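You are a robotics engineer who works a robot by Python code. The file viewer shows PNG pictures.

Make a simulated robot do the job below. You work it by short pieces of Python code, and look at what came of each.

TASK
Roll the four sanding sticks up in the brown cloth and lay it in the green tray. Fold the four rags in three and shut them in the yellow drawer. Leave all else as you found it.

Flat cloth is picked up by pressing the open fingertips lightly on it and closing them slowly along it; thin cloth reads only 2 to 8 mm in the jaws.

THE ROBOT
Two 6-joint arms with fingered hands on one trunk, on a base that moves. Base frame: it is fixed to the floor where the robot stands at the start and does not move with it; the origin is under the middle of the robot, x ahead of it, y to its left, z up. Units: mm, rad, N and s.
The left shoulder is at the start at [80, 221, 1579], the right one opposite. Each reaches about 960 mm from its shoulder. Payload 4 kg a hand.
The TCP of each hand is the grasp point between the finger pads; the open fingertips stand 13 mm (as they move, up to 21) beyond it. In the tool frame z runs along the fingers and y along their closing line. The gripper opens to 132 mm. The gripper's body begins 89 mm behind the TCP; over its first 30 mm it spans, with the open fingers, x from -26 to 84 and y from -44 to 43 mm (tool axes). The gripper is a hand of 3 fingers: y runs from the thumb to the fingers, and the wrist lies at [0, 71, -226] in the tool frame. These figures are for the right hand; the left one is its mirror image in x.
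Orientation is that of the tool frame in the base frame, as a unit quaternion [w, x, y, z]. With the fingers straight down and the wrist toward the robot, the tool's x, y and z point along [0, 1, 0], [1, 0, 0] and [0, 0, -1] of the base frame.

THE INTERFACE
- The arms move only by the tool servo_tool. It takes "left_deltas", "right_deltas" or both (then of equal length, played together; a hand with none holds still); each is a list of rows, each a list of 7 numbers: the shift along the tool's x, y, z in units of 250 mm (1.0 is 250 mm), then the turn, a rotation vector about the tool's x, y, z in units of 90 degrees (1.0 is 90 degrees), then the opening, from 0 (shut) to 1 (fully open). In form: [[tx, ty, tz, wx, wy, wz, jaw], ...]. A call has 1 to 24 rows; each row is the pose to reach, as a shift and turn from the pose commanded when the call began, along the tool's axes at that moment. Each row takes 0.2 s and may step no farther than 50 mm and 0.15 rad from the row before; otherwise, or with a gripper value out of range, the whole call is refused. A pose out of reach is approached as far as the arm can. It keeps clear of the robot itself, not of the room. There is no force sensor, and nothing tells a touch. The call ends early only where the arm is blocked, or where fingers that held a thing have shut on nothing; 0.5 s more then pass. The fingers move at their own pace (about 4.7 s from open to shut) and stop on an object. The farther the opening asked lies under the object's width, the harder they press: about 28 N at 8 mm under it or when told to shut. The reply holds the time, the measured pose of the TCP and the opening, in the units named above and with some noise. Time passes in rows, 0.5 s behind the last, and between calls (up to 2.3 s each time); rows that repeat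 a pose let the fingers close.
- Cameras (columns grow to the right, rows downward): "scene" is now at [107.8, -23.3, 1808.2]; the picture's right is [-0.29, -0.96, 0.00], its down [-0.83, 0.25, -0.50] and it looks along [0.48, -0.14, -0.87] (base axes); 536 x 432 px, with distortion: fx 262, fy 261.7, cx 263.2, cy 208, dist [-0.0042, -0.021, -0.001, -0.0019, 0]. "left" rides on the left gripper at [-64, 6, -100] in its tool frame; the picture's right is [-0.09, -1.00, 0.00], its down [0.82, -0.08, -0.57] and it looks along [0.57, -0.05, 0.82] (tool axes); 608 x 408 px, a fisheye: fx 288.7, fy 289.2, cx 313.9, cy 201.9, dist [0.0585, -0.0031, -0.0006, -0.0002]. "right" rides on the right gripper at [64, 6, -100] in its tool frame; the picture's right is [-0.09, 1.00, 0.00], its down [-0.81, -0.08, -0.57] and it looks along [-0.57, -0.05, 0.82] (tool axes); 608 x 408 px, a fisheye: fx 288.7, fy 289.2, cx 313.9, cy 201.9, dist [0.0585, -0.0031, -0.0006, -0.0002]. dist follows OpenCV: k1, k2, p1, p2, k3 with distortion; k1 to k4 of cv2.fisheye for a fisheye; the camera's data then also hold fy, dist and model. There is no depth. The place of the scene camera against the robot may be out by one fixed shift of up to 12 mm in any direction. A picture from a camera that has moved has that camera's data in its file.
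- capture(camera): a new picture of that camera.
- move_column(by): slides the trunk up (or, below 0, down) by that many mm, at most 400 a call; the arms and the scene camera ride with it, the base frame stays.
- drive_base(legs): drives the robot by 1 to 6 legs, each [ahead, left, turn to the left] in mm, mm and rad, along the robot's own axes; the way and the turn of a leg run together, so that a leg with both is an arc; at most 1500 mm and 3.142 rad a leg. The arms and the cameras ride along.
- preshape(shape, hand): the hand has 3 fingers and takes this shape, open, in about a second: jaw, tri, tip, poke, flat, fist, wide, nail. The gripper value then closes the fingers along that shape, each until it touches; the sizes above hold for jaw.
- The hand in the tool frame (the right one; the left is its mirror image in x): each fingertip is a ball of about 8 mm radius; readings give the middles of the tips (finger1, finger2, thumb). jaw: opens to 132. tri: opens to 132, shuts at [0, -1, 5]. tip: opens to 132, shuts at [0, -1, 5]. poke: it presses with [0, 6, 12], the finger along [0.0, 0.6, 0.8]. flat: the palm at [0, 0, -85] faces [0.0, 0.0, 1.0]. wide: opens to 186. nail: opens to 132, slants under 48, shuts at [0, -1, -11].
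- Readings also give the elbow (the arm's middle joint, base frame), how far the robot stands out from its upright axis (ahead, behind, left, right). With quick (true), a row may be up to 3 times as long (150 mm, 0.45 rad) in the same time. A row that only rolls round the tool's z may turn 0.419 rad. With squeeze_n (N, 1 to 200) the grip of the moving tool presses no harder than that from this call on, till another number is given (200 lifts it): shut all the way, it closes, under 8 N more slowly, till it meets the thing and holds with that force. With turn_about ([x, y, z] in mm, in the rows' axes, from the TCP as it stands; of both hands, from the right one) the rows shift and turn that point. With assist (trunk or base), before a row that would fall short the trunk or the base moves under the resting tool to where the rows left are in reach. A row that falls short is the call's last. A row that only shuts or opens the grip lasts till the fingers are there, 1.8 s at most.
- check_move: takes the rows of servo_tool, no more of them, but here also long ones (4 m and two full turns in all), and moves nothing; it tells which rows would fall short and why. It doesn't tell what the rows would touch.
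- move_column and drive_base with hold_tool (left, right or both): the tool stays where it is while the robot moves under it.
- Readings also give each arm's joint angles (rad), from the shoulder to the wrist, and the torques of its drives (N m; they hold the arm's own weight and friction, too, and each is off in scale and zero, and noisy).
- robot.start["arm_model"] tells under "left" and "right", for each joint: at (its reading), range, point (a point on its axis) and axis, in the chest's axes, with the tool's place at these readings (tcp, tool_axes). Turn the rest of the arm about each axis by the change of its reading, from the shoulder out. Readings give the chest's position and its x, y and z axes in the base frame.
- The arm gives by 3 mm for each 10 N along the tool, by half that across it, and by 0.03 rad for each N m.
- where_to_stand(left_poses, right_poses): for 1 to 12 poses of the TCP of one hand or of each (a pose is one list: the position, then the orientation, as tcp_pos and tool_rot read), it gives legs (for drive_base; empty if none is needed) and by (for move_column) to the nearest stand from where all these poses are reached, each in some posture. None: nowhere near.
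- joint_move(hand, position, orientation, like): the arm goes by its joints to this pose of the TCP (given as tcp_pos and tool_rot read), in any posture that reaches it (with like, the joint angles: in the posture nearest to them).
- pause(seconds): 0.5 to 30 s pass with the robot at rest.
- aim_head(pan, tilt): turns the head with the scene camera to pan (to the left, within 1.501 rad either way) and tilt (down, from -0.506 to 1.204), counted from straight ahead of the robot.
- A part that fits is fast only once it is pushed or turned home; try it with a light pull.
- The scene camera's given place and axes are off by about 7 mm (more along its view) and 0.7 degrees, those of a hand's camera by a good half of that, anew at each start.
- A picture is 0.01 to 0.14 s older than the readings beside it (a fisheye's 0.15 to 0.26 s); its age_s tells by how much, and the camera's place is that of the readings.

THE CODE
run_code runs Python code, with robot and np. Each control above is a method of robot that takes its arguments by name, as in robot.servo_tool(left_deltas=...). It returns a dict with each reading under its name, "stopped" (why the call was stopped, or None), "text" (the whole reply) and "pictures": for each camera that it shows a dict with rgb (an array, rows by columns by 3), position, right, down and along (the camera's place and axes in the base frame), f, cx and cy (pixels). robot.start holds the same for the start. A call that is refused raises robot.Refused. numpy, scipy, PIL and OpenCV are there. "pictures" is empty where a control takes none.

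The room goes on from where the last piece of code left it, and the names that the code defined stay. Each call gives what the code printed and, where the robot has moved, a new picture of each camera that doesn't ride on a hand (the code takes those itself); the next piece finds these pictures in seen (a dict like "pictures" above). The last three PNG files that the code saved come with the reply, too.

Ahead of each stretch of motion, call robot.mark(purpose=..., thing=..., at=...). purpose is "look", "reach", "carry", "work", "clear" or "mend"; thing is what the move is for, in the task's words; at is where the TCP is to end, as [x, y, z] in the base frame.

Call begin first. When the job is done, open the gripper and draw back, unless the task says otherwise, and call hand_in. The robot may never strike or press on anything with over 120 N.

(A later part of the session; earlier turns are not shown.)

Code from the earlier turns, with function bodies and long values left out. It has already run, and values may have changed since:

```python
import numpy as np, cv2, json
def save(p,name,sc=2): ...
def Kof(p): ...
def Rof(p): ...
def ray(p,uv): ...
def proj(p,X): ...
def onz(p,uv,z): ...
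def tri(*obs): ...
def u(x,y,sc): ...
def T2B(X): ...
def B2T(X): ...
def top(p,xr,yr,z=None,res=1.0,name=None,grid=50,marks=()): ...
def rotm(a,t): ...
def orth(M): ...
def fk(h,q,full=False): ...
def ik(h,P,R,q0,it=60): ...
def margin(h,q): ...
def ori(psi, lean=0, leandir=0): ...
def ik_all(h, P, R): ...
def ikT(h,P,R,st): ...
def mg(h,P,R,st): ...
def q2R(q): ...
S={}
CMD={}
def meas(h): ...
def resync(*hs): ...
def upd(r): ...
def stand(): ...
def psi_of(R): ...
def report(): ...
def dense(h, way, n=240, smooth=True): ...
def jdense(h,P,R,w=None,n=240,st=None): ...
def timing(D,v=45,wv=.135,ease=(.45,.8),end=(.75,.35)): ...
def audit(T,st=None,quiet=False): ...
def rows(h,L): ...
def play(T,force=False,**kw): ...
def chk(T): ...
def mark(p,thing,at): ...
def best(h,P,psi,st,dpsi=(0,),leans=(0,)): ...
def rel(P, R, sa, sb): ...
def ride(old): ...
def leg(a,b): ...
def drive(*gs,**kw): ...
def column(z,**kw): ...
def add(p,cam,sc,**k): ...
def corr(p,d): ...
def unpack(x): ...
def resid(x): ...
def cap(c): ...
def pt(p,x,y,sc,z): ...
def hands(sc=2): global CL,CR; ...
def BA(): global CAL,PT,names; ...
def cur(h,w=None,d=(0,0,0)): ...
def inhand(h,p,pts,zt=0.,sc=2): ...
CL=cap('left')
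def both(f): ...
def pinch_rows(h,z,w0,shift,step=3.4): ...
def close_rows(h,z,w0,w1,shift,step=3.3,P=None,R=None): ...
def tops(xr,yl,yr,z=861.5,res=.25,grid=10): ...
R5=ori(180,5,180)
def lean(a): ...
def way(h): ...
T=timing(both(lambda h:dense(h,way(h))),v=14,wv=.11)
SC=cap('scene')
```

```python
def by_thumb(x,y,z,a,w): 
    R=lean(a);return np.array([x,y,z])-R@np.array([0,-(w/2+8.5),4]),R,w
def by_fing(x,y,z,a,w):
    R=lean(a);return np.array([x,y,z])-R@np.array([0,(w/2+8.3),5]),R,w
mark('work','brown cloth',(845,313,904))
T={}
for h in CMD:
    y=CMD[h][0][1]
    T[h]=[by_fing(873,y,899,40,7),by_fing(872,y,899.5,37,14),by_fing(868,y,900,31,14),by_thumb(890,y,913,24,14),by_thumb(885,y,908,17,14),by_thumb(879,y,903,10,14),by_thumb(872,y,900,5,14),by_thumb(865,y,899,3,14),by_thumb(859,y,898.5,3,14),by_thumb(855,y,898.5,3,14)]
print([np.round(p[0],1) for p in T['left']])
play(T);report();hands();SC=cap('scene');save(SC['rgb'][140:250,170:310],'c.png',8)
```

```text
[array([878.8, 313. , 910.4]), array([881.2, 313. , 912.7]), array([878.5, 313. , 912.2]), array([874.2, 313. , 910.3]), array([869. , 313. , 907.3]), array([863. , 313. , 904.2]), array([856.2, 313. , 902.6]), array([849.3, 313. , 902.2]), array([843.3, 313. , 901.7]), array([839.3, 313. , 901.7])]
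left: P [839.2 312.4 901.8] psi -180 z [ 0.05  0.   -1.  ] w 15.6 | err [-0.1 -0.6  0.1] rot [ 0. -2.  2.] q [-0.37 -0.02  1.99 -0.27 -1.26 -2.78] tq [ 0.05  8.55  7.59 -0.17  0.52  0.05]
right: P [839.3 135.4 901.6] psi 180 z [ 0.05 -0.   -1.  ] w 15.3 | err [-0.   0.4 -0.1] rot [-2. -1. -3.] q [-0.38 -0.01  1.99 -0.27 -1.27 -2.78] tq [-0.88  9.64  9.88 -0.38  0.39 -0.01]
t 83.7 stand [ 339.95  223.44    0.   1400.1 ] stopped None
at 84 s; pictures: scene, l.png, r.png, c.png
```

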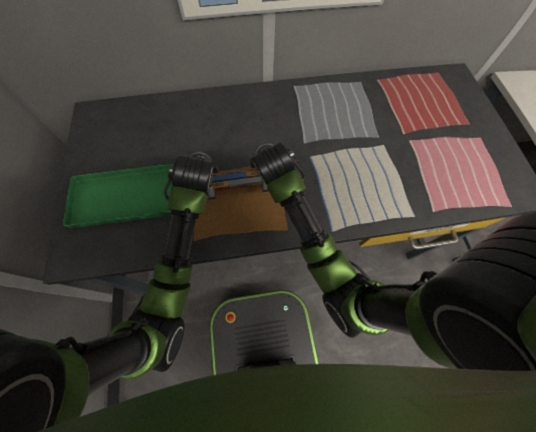

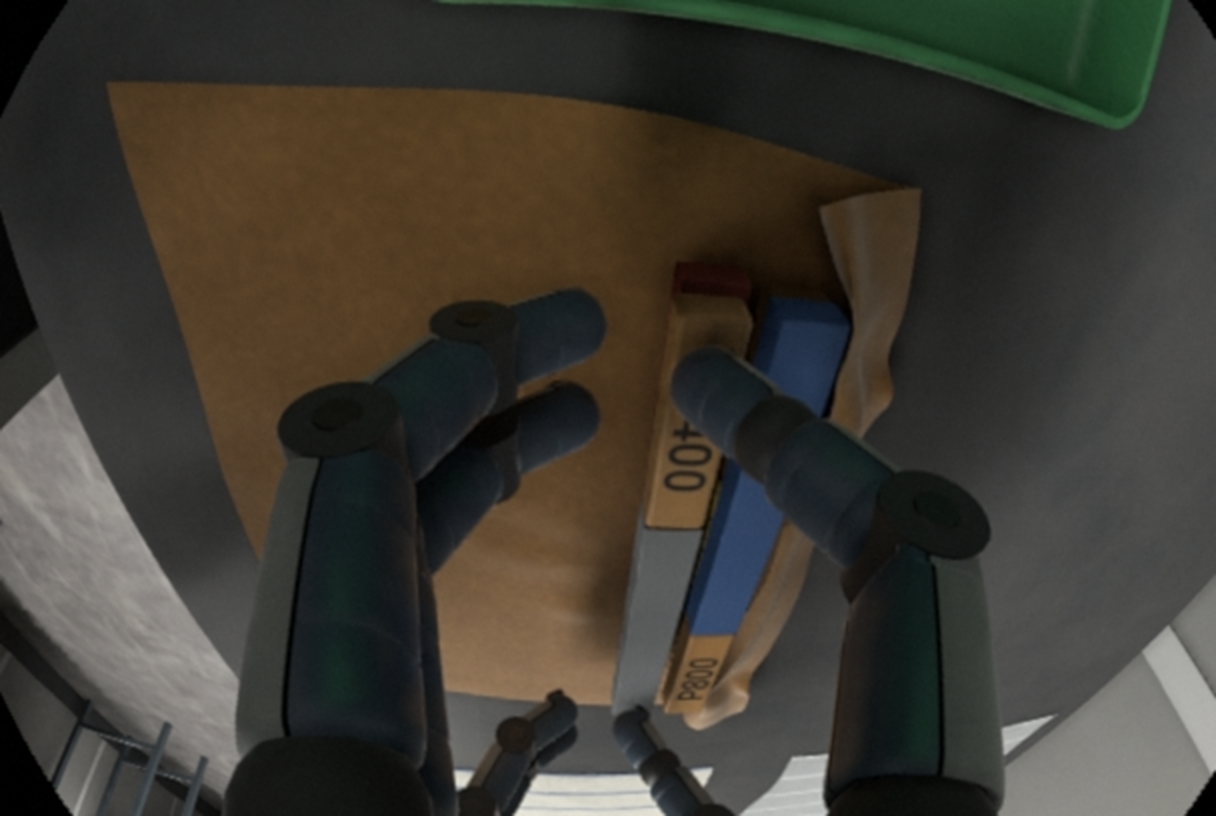

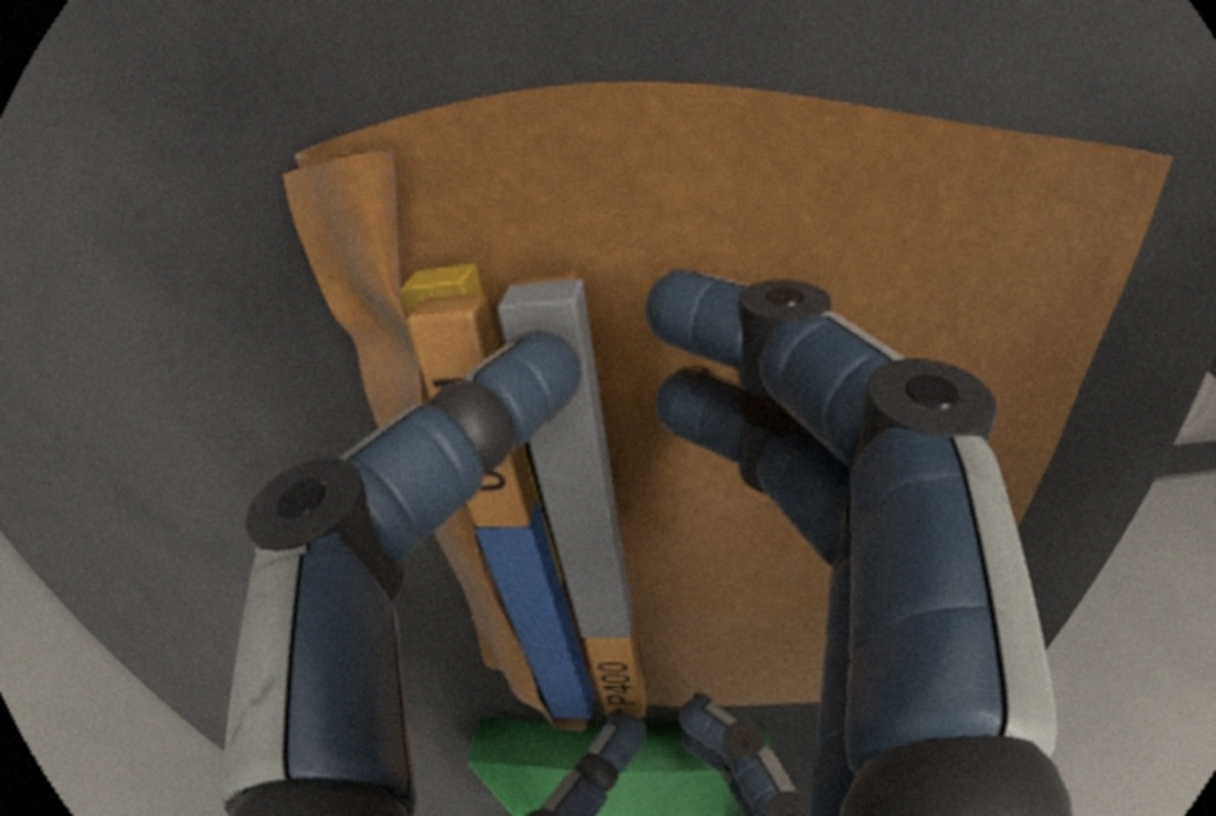

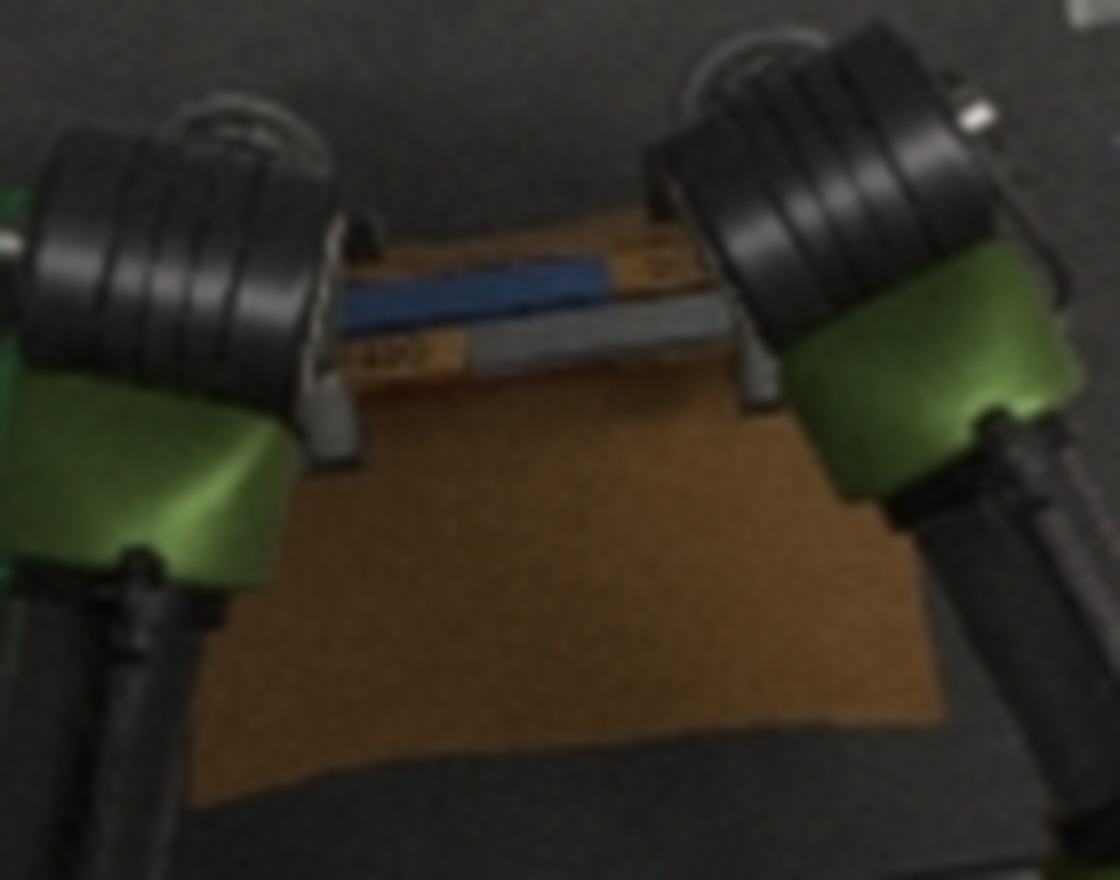

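```python
tops((780,960),(220,400),(40,220),z=867,res=.2)
st=stand()
GL=((905,335,925),ori(90));GR=((905,112,925),ori(-90))
D={'left':jdense('left',*GL,w=30),'right':jdense('right',*GR,w=30)}
T=timing(D,v=48,wv=.146,ease=(.6,),end=(.8,.45));audit(T)
def body(h,P,R):
    sx=-1 if h=='left' else 1
    return np.array([P+R@np.array(p) for p in([0,30,5],[0,-30,5],[0,55,-45],[0,-55,-45],[sx*70,6,-100],[0,0,-110],[0,71,-226])])
for a,b in list(zip(T['left'],T['right']))[::2]:
    A=body('left',*a[:2]);B=body('right',*b[:2]);print(a[0].round(),a[1][:,2],'min dist',np.linalg.norm(A[:,None]-B[None],axis=2).min().round(),'low',A[:,2].min().round())
```

```text
left 36 rows; margin 0.20 at 35 [-0.08  0.33  1.62  0.72 -1.81  1.88] max joint step 0.14 elbow min 1.62
right 36 rows; margin 0.20 at 35 [-0.08  0.33  1.62  0.72 -1.81  1.88] max joint step 0.14 elbow min 1.62
[839. 304. 901.] [ 0.04 -0.06 -1.  ] min dist 157.0 low 895.0
[841. 276. 903.] [ 0.02 -0.26 -0.97] min dist 87.0 low 896.0
[848. 251. 910.] [ 0.03 -0.44 -0.9 ] min dist 24.0 low 900.0
[860. 229. 921.] [ 0.08 -0.59 -0.8 ] min dist 4.0 low 908.0
[876. 214. 935.] [ 0.17 -0.7  -0.7 ] min dist 11.0 low 917.0
[895. 205. 949.] [ 0.27 -0.76 -0.59] min dist 6.0 low 928.0
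[916. 204. 962.] [ 0.39 -0.78 -0.49] min dist 12.0 low 937.0
[938. 208. 973.] [ 0.51 -0.74 -0.42] min dist 8.0 low 944.0
[958. 219. 979.] [ 0.63 -0.67 -0.39] min dist 6.0 low 946.0
[976. 234. 980.] [ 0.72 -0.57 -0.39] min dist 5.0 low 947.0
[988. 252. 976.] [ 0.78 -0.45 -0.43] min dist 24.0 low 948.0
[995. 272. 969.] [ 0.8  -0.32 -0.5 ] min dist 37.0 low 943.0
[996. 291. 958.] [ 0.78 -0.2  -0.59] min dist 59.0 low 936.0
[989. 307. 946.] [ 0.7 -0.1 -0.7] min dist 89.0 low 928.0
[976. 321. 935.] [ 0.58 -0.02 -0.81] min dist 110.0 low 921.0
[957. 330. 927.] [ 0.42  0.02 -0.91] min dist 112.0 low 916.0
[934. 335. 922.] [ 0.23  0.03 -0.97] min dist 113.0 low 915.0
[911. 335. 924.] [ 0.05  0.01 -1.  ] min dist 113.0 low 918.0
at 84 s; pictures: t1.png
```

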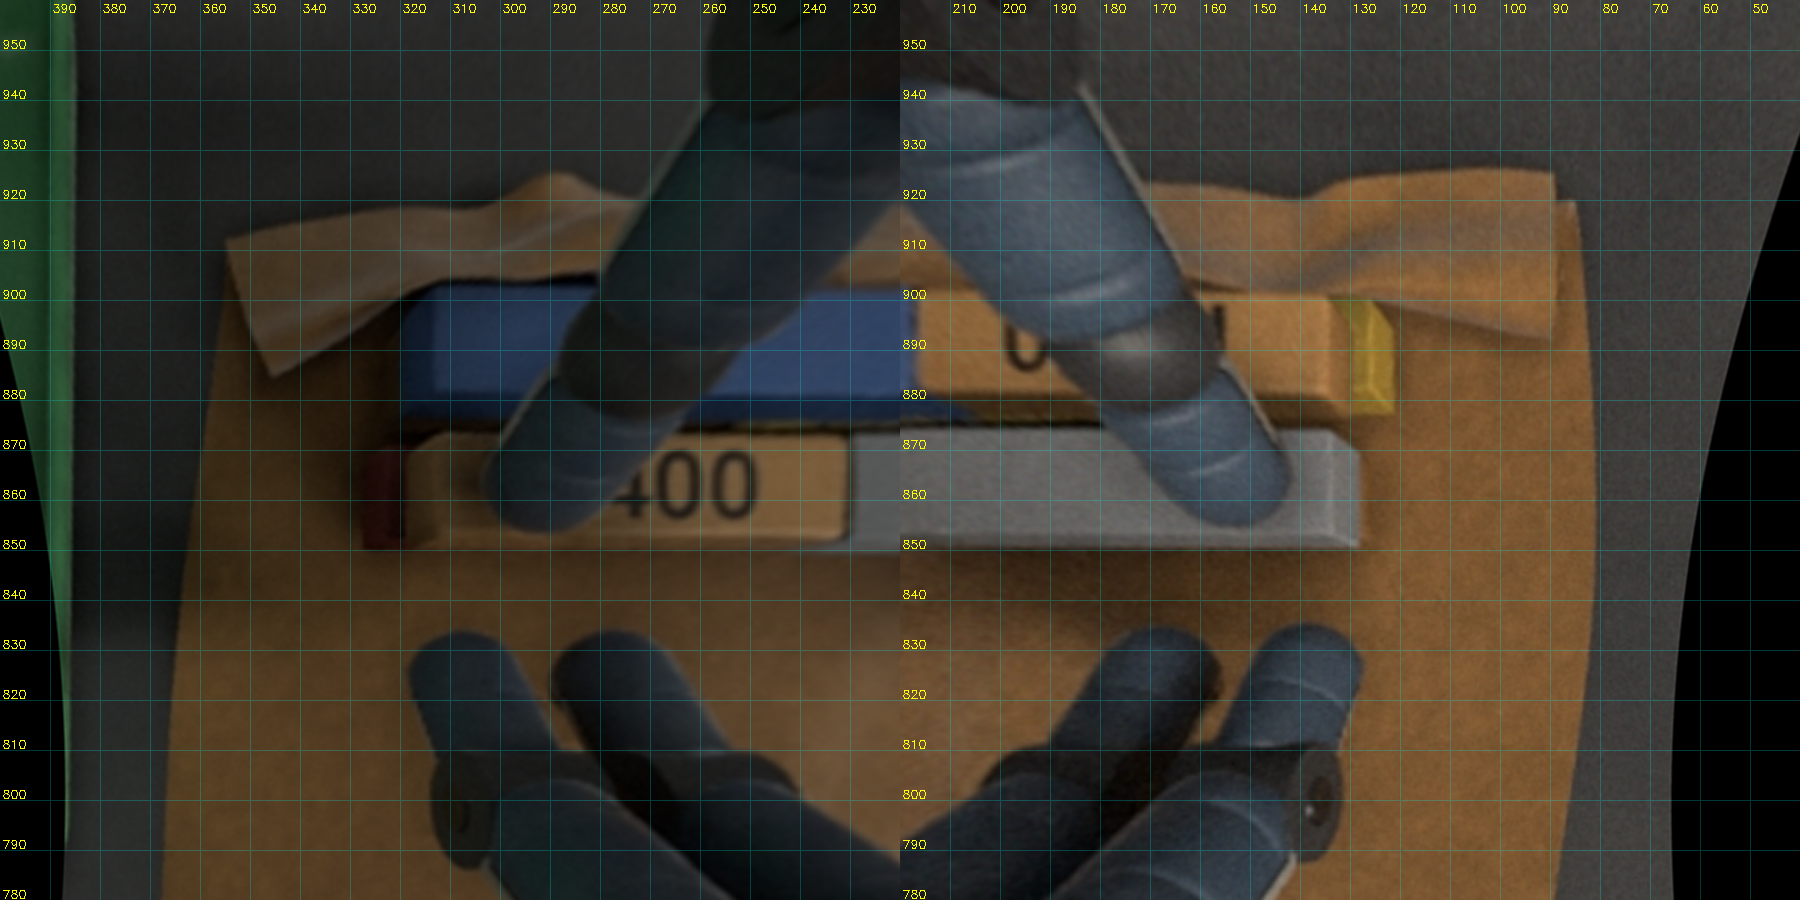

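```python
R1=ori(180,1,180)
mark('mend','brown cloth',(920,344,873))
XY={'left':(884,344),'right':(889,100)}
T=timing(both(lambda h:dense(h,[((XY[h][0]-12,XY[h][1]+(-3 if h=='left' else 3),904),R1,22,2),((*XY[h],890),R1,22,3),((*XY[h],873.3),R1,22,4.5)])),v=22,end=(.5,.3,.15))
for h in T:
    P=T[h][-1][0];n=13
    T[h]+=[(P+[34*(i+1)/n,0,0],R1,22+68*(i+1)/n) for i in range(n)]
print(len(T['left']))
play(T);report();print(S['left_fingertips'],S['right_fingertips']);hands();tops((840,1020),(200,400),(40,240),res=.22)
```

```text
20
left: P [918.7 343.4 875.5] psi 180 z [-0.01 -0.   -1.  ] w 84.2 | err [ 0.7 -0.6  2.2] rot [ -2. -12.  -2.] q [-0.23  0.18  1.7  -0.15 -1.19 -2.91] tq [ 0.17  9.96  5.31  0.24 -0.21  0.  ]
right: P [922.7 100.1 874.9] psi 180 z [-0.01 -0.   -1.  ] w 92.6 | err [-0.3  0.1  1.6] rot [-0. -5. -2.] q [-0.22  0.19  1.68 -0.15 -1.2  -2.91] tq [-0.05 12.94  8.34 -0.13  0.31 -0.04]
t 88.3 stand [ 340.34  223.36    0.   1400.2 ] stopped None
[[-12.1, 48.1, 6.0], [11.7, 47.9, 5.4], [-0.1, -52.0, 3.9]] [[13.1, 53.2, 4.9], [-12.5, 52.6, 5.7], [0.0, -57.4, 4.0]]
at 89 s; pictures: scene, l.png, r.png, t1.png
```

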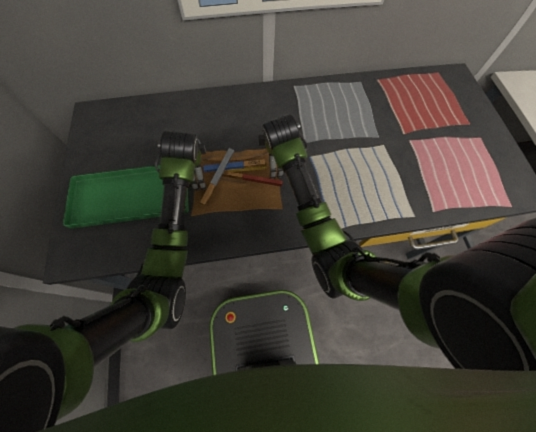

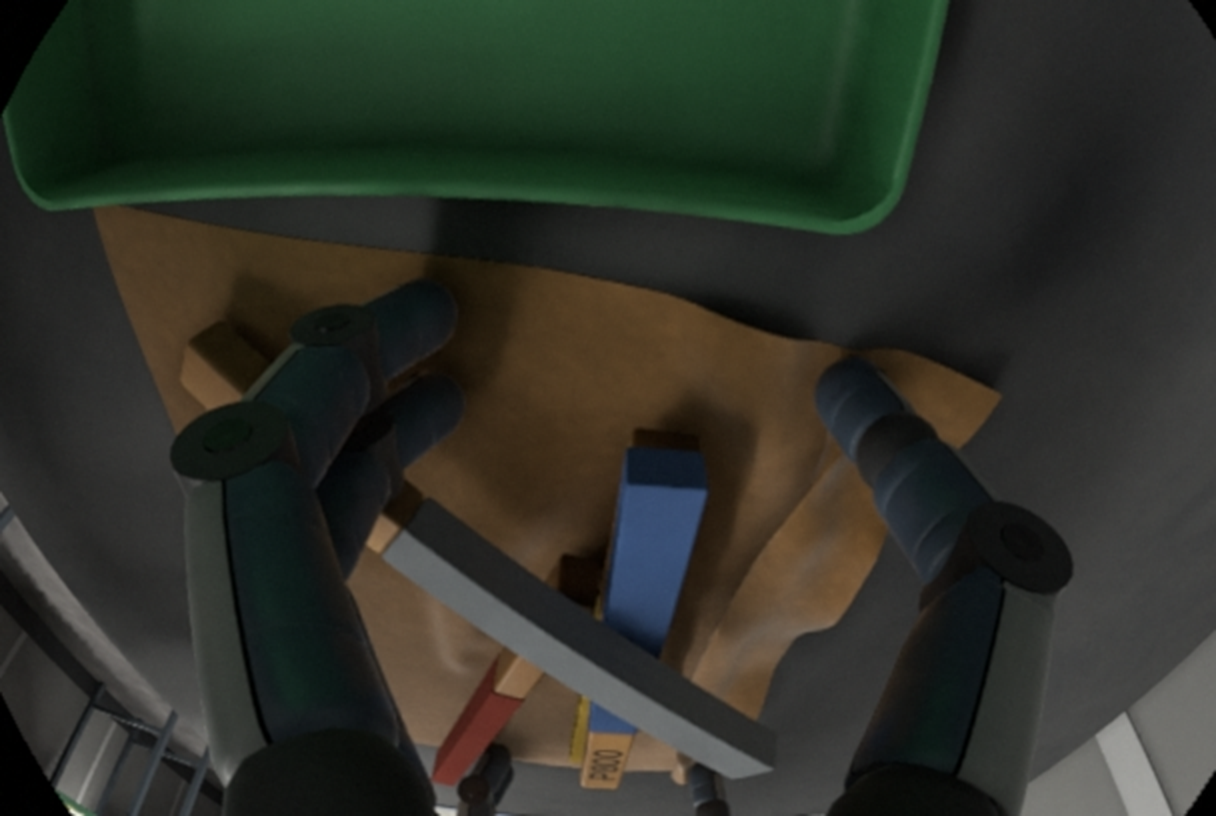

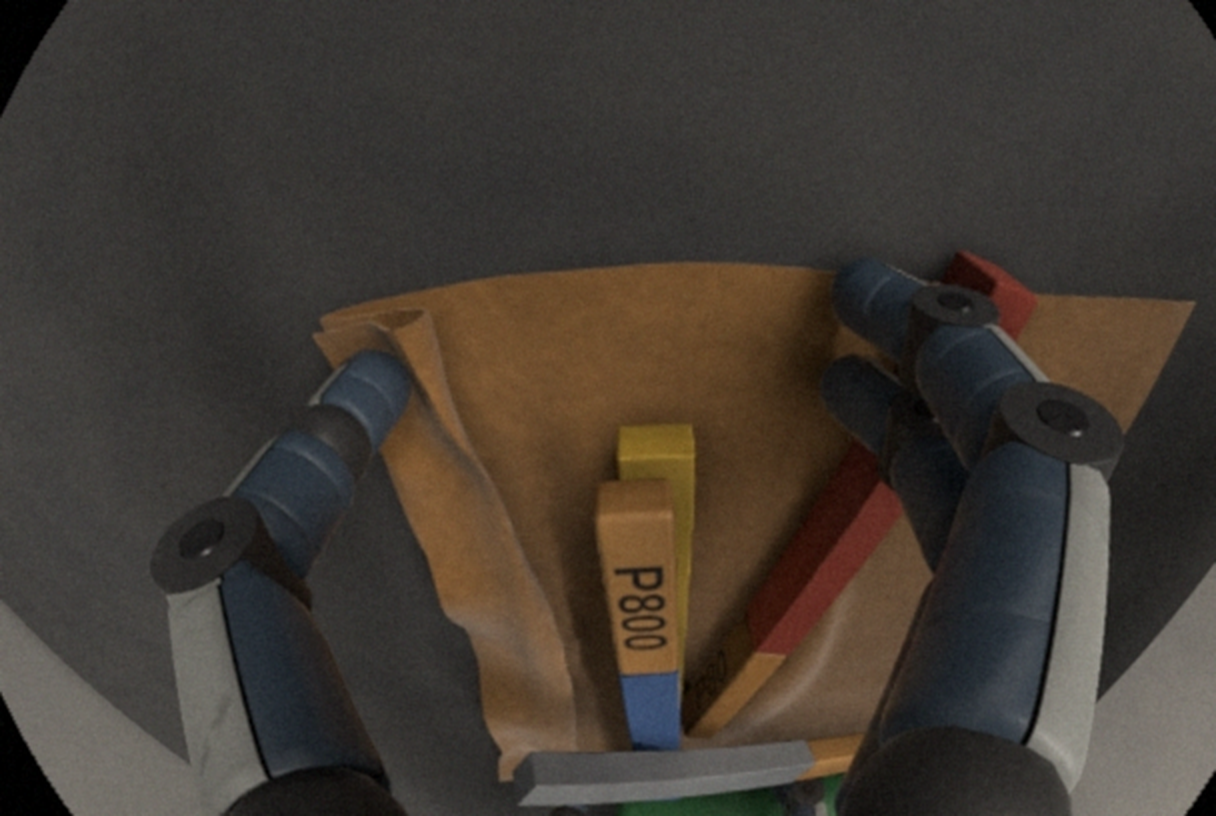

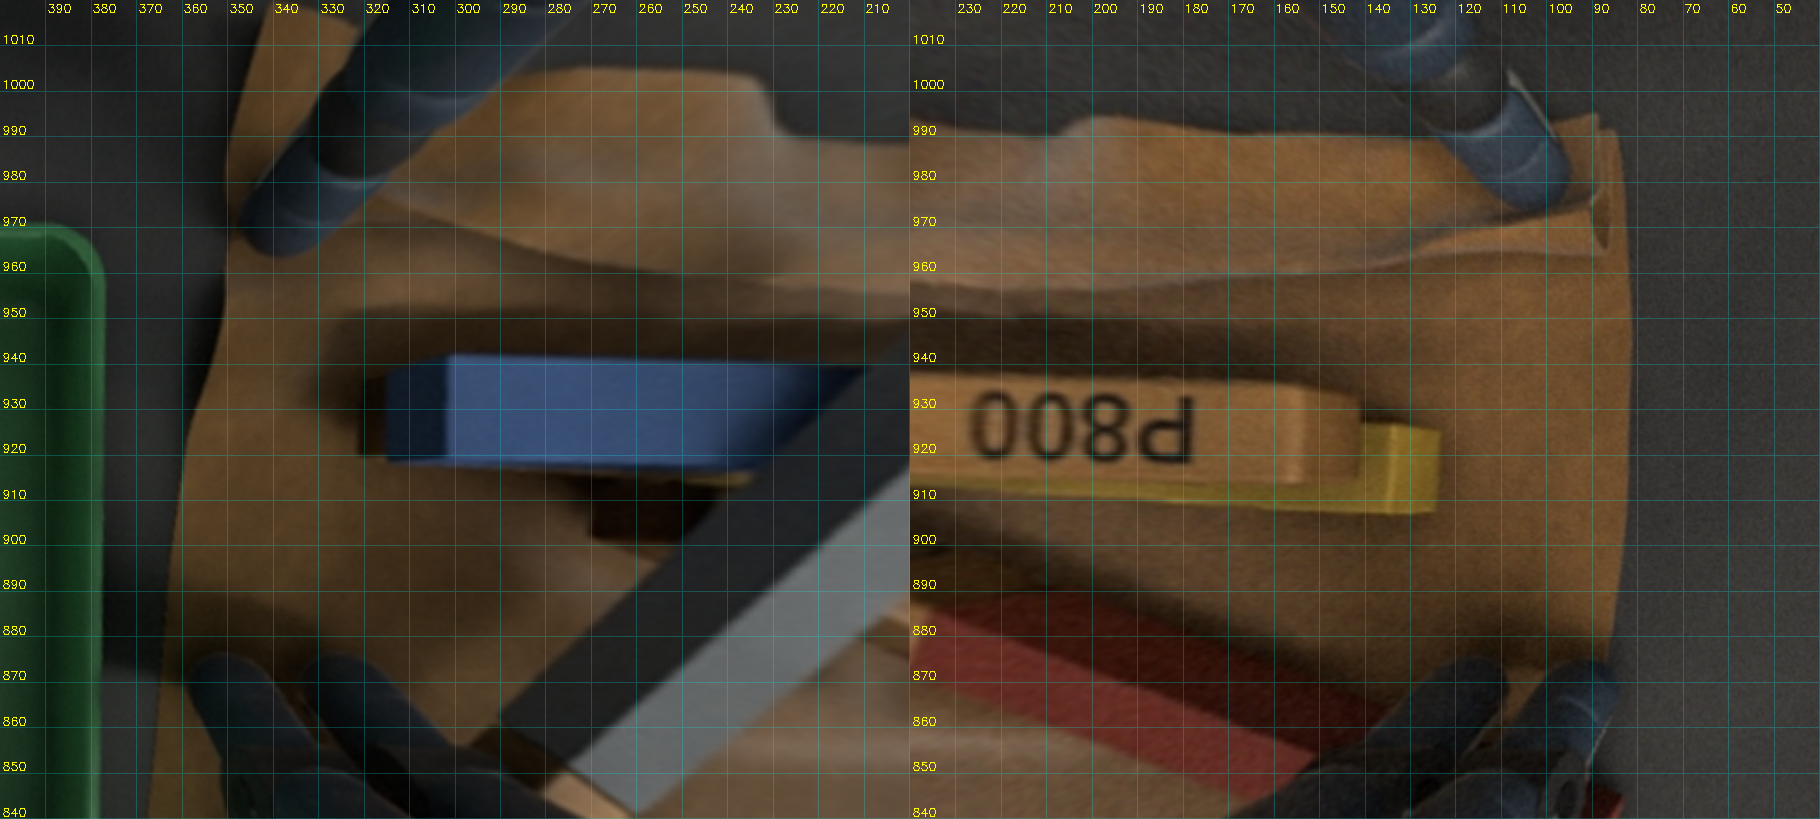

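```python
SC=cap('scene');top(SC,(680,1080),(20,460),z=868,res=.35,name='t1.png',grid=20);save(SC['rgb'][110:240,150:320],'c.png',8)
```

```text
at 89 s; pictures: t1.png, c.png
```

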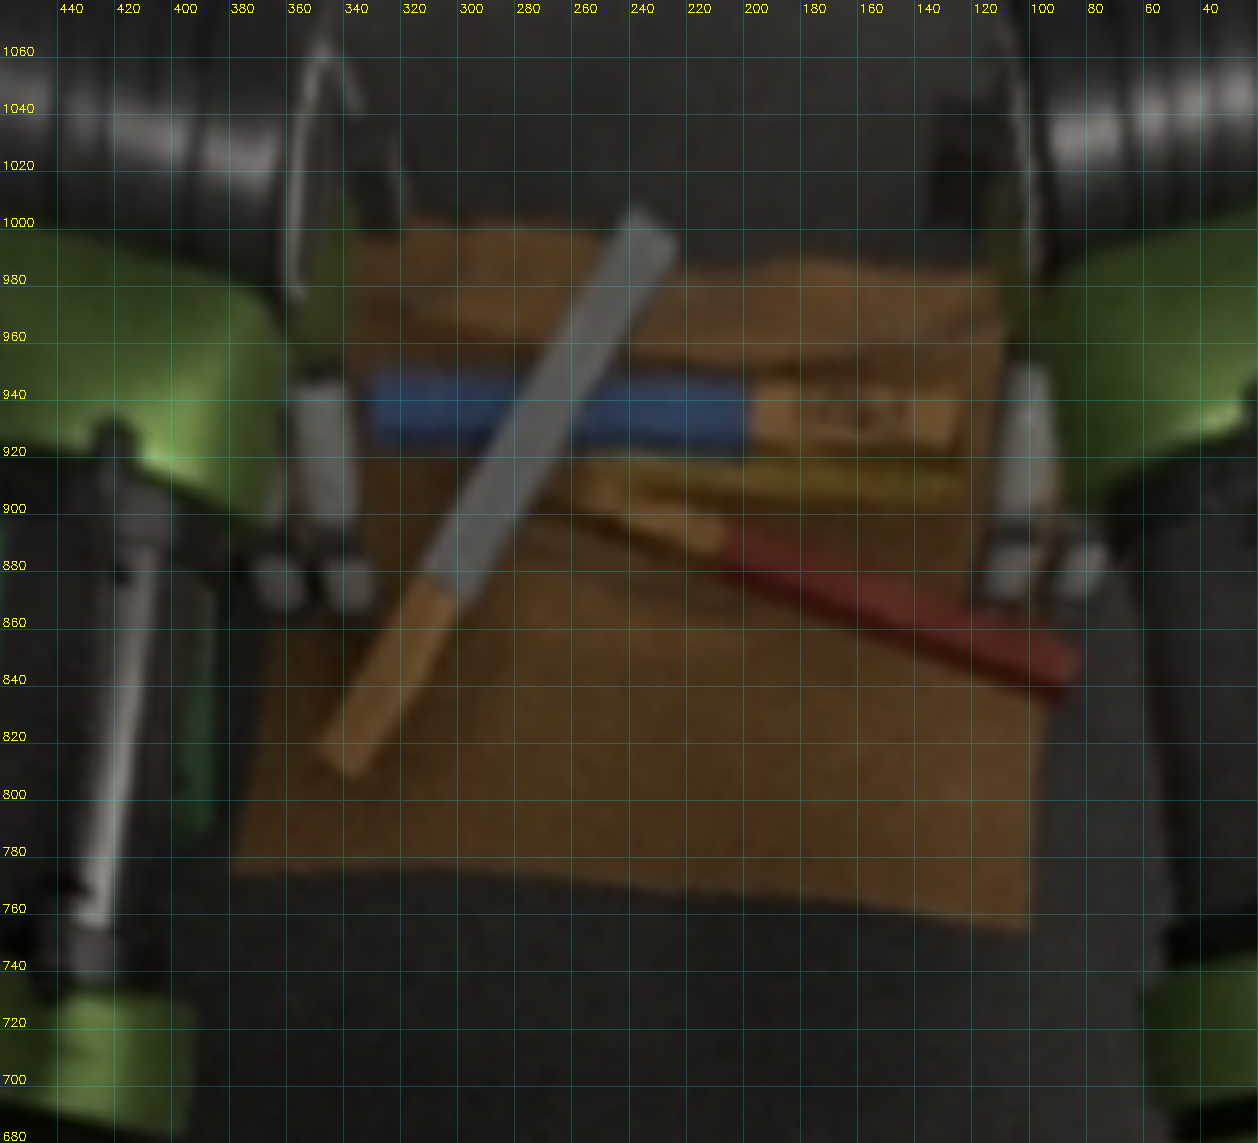

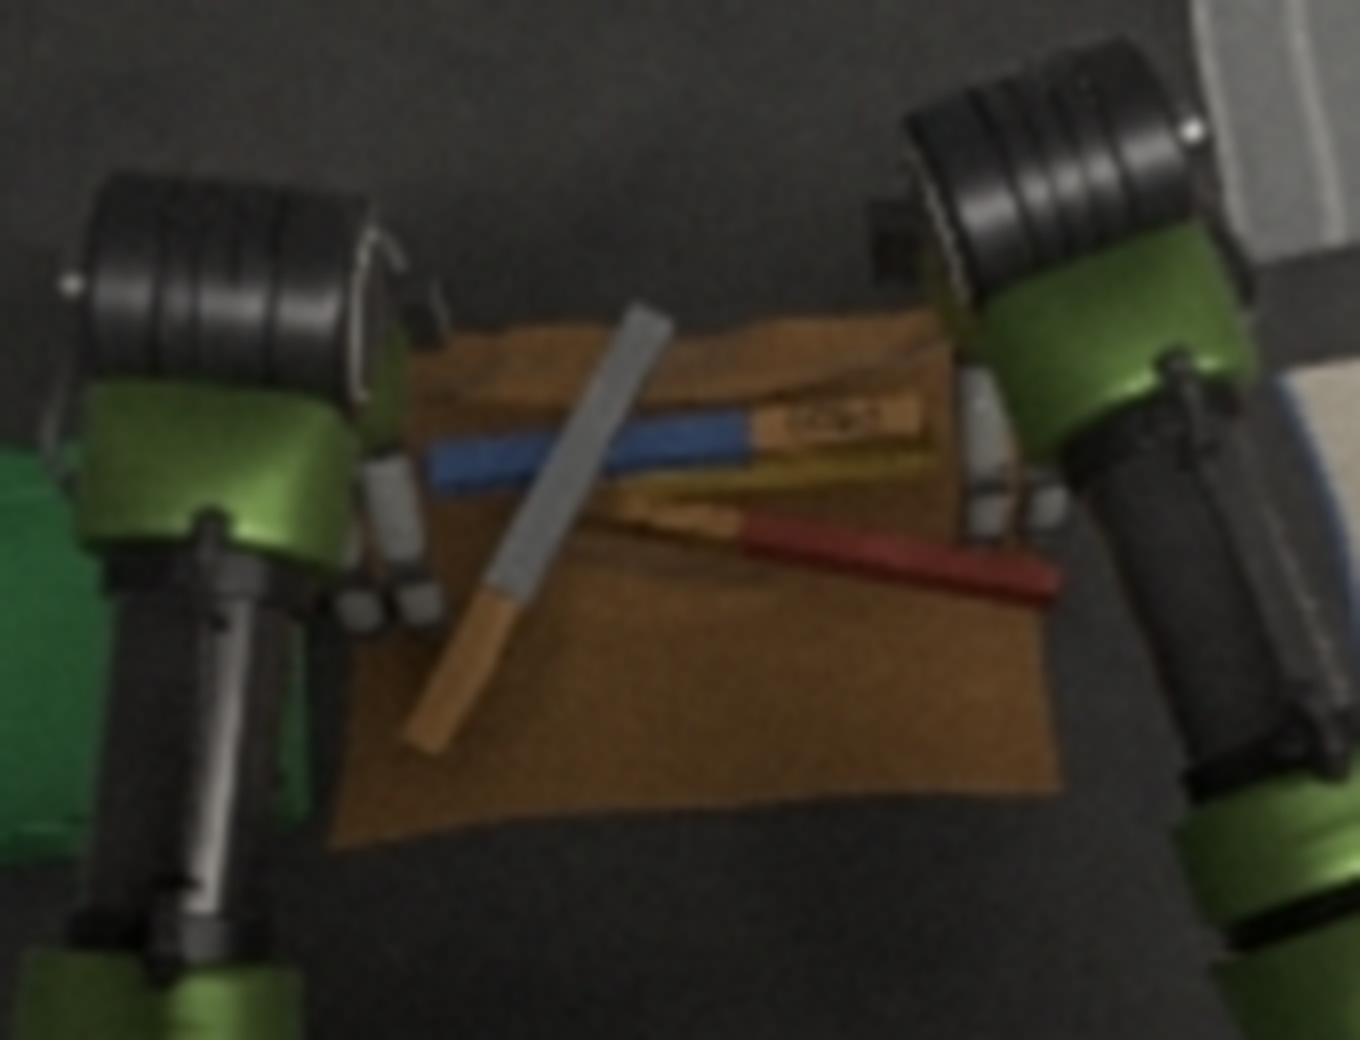

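```python
mark('mend','brown cloth',(943,100,875))
y=CMD['right'][0][1];fx=923-53.3
L=[by_fing(fx,y,869,0.5,90),by_fing(fx,y,867.8,2,90)]
n=10
L+=[by_fing(fx,y,867.8,2-.9*(i+1)/n,90+42*(i+1)/n) for i in range(n)]
print([p[0].round(1) for p in L[:3]],L[-1][0],CMD['right'][0])
play({'right':L});report();print(S['left_fingertips'],S['right_fingertips']);hands();tops((900,1080),(200,400),(40,240),res=.22)
```

```text
[array([923. , 100. , 874.5]), array([922.8, 100. , 874.7]), array([924.9, 100. , 874.6])] [943.89 100.   874.23] [923.  100.  873.3]
left: P [918.6 343.4 875.1] psi 180 z [-0.01 -0.   -1.  ] w 90.2 | err [ 0.6 -0.6  1.8] rot [ -2. -12.  -2.] q [-0.23  0.18  1.7  -0.15 -1.19 -2.91] tq [ 0.23  9.93  5.54  0.15 -0.04 -0.01]
right: P [943.7 100.  875.1] psi 180 z [ 0.02  0.   -1.  ] w 131.8 | err [-0.2 -0.   0.9] rot [ 2.  0. -3.] q [-0.21  0.22  1.63 -0.15 -1.15 -2.91] tq [-0.12 14.2  10.17 -0.19  0.4   0.  ]
t 91.9 stand [ 340.74  223.28    0.   1400.1 ] stopped None
[[-12.1, 53.5, 5.2], [11.5, 53.2, 5.3], [-0.1, -54.0, 3.9]] [[11.7, 75.3, 4.8], [-12.7, 75.3, 5.1], [-0.3, -75.2, 3.5]]
at 93 s; pictures: scene, l.png, r.png, t1.png
```

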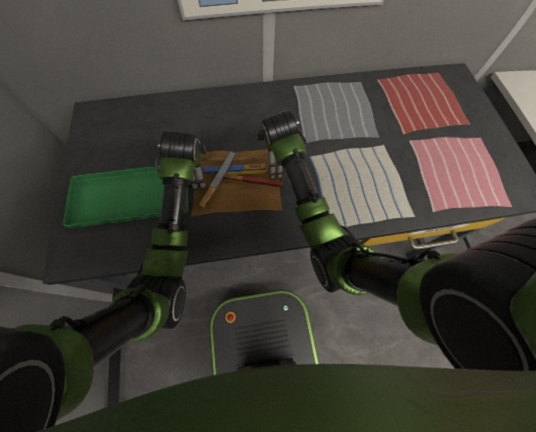

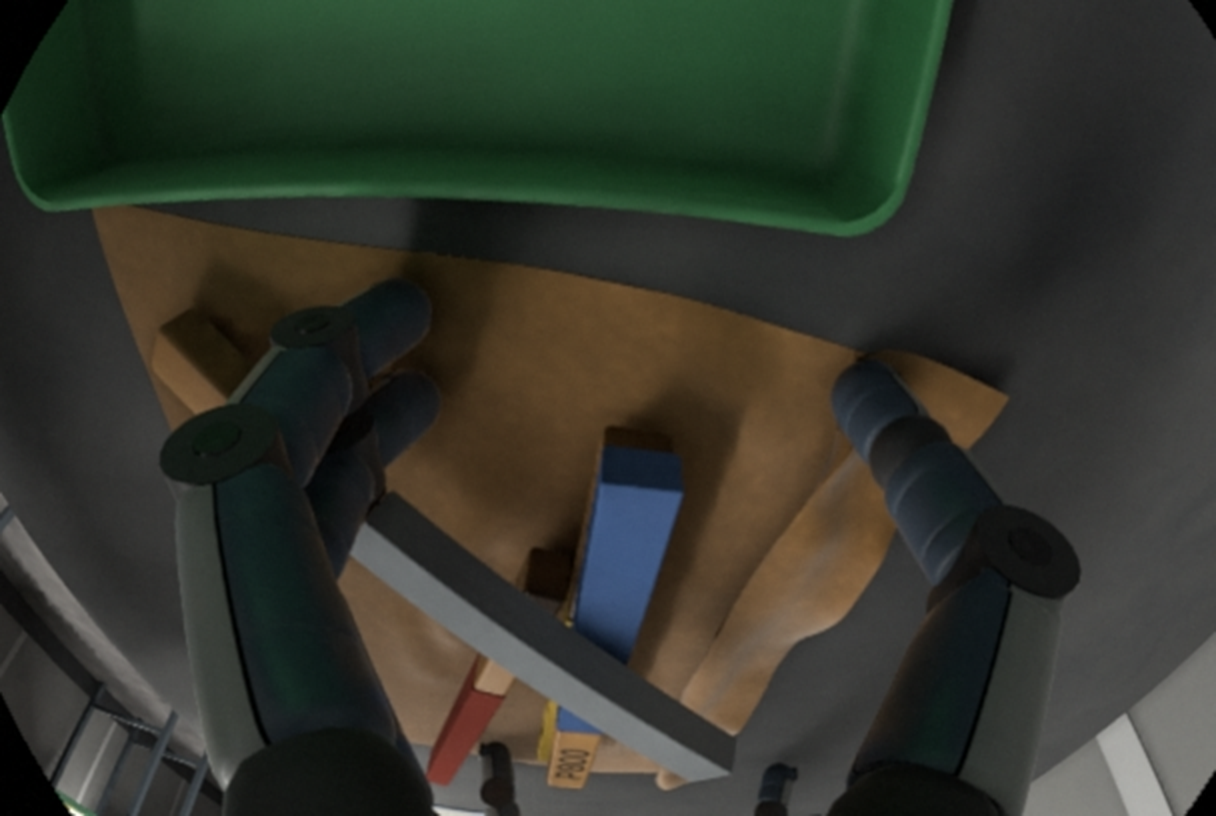

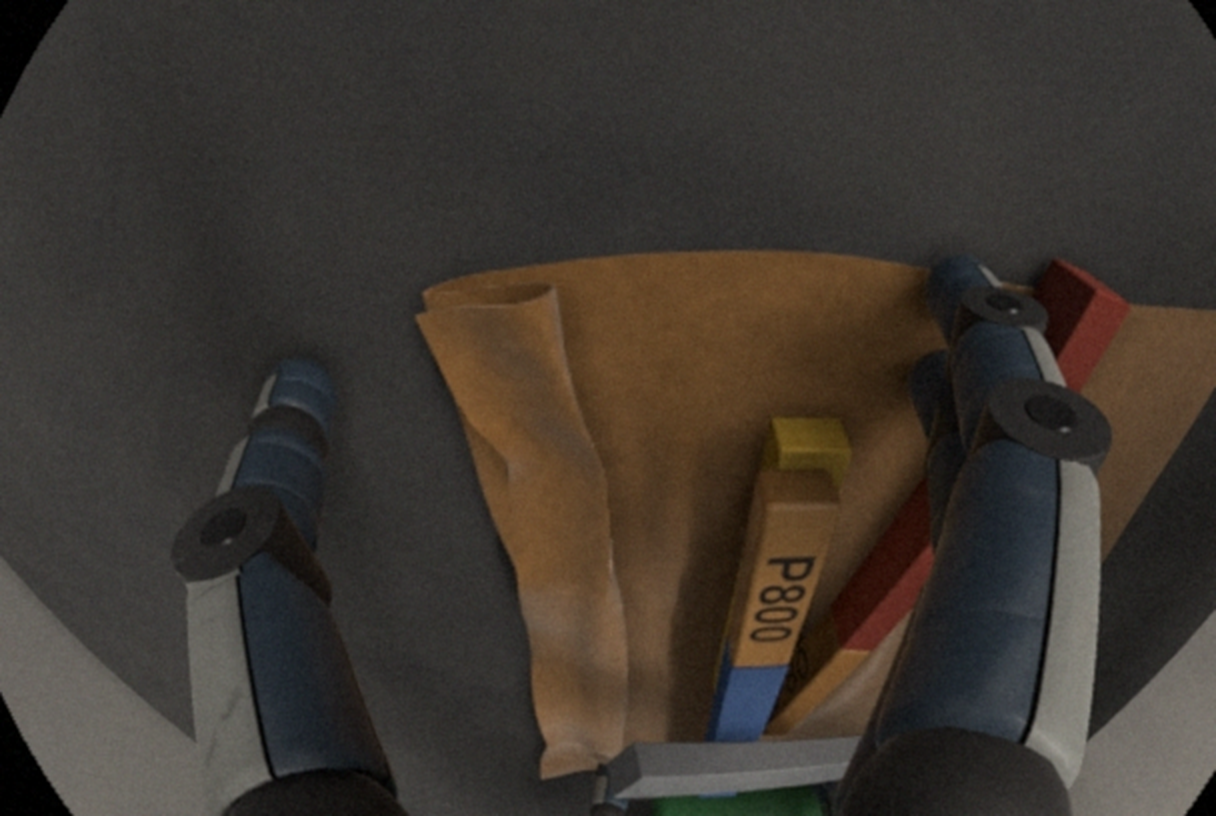

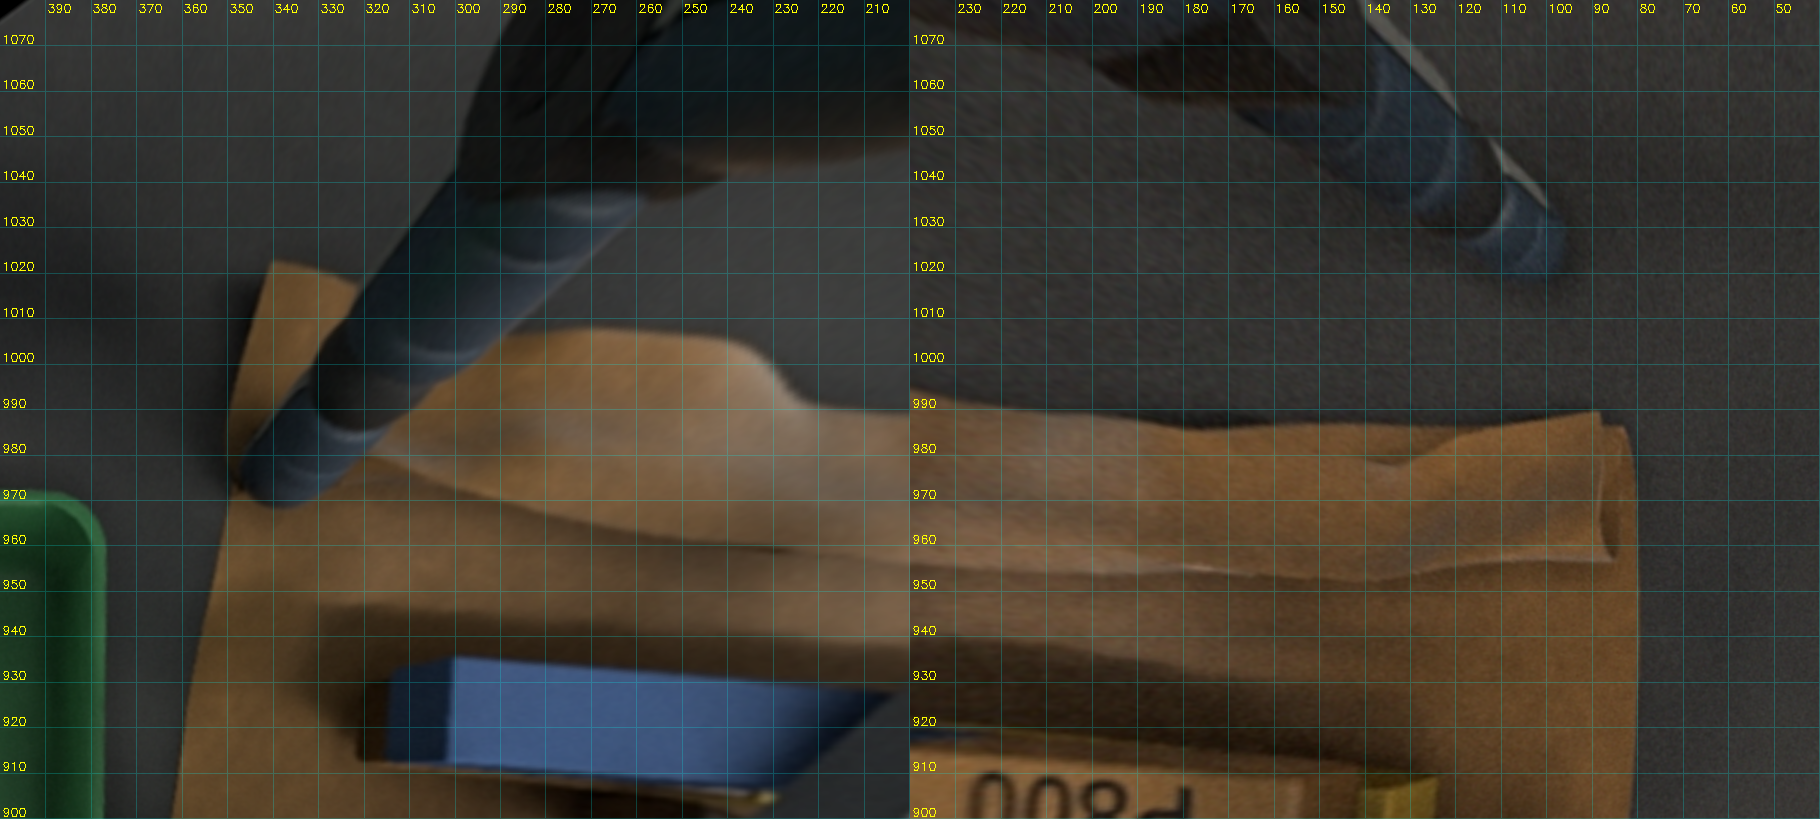

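```python
mark('mend','brown cloth',(1090,135,880))
w=[(CMD['right'][0]+[0,-1,24],lean(2),132,1.2),by_fing(915,112,903,3,132)+(2.6,),by_fing(936,134,893,4,132)+(3.8,),by_fing(938,135,871,4,132)+(5.5,)]
T=timing({'right':dense('right',w)},v=24,end=(.6,.35,.15))
T['right']+=[by_fing(938+x,135,871,4,132) for x in(4,11,20,29,38,47,56,65,73,78)]
audit(T);play(T);report();hands();tops((900,1080),(200,400),(40,240),res=.22)
```

```text
right 19 rows; margin 0.07 at 1 [-0.21  0.23  1.68 -0.15 -1.19 -2.93] max joint step 0.07 elbow min 0.96
left: P [918.6 343.4 875.3] psi 180 z [-0.01 -0.   -1.  ] w 90.7 | err [ 0.6 -0.6  2. ] rot [ -2. -12.  -3.] q [-0.23  0.17  1.7  -0.15 -1.19 -2.91] tq [ 0.44  9.51  5.81  0.1  -0.02  0.  ]
right: P [1089.3  135.1  881.6] psi 180 z [ 0.07 -0.   -1.  ] w 131.8 | err [-0.5  0.1  0.4] rot [-3.  0. -2.] q [-0.23  0.64  0.99 -0.21 -0.88 -2.85] tq [ 0.41 22.8   9.67 -0.29  0.54  0.03]
t 97.5 stand [ 341.48  223.44    0.   1400.1 ] stopped None
at 99 s; pictures: scene, l.png, r.png, t1.png
```

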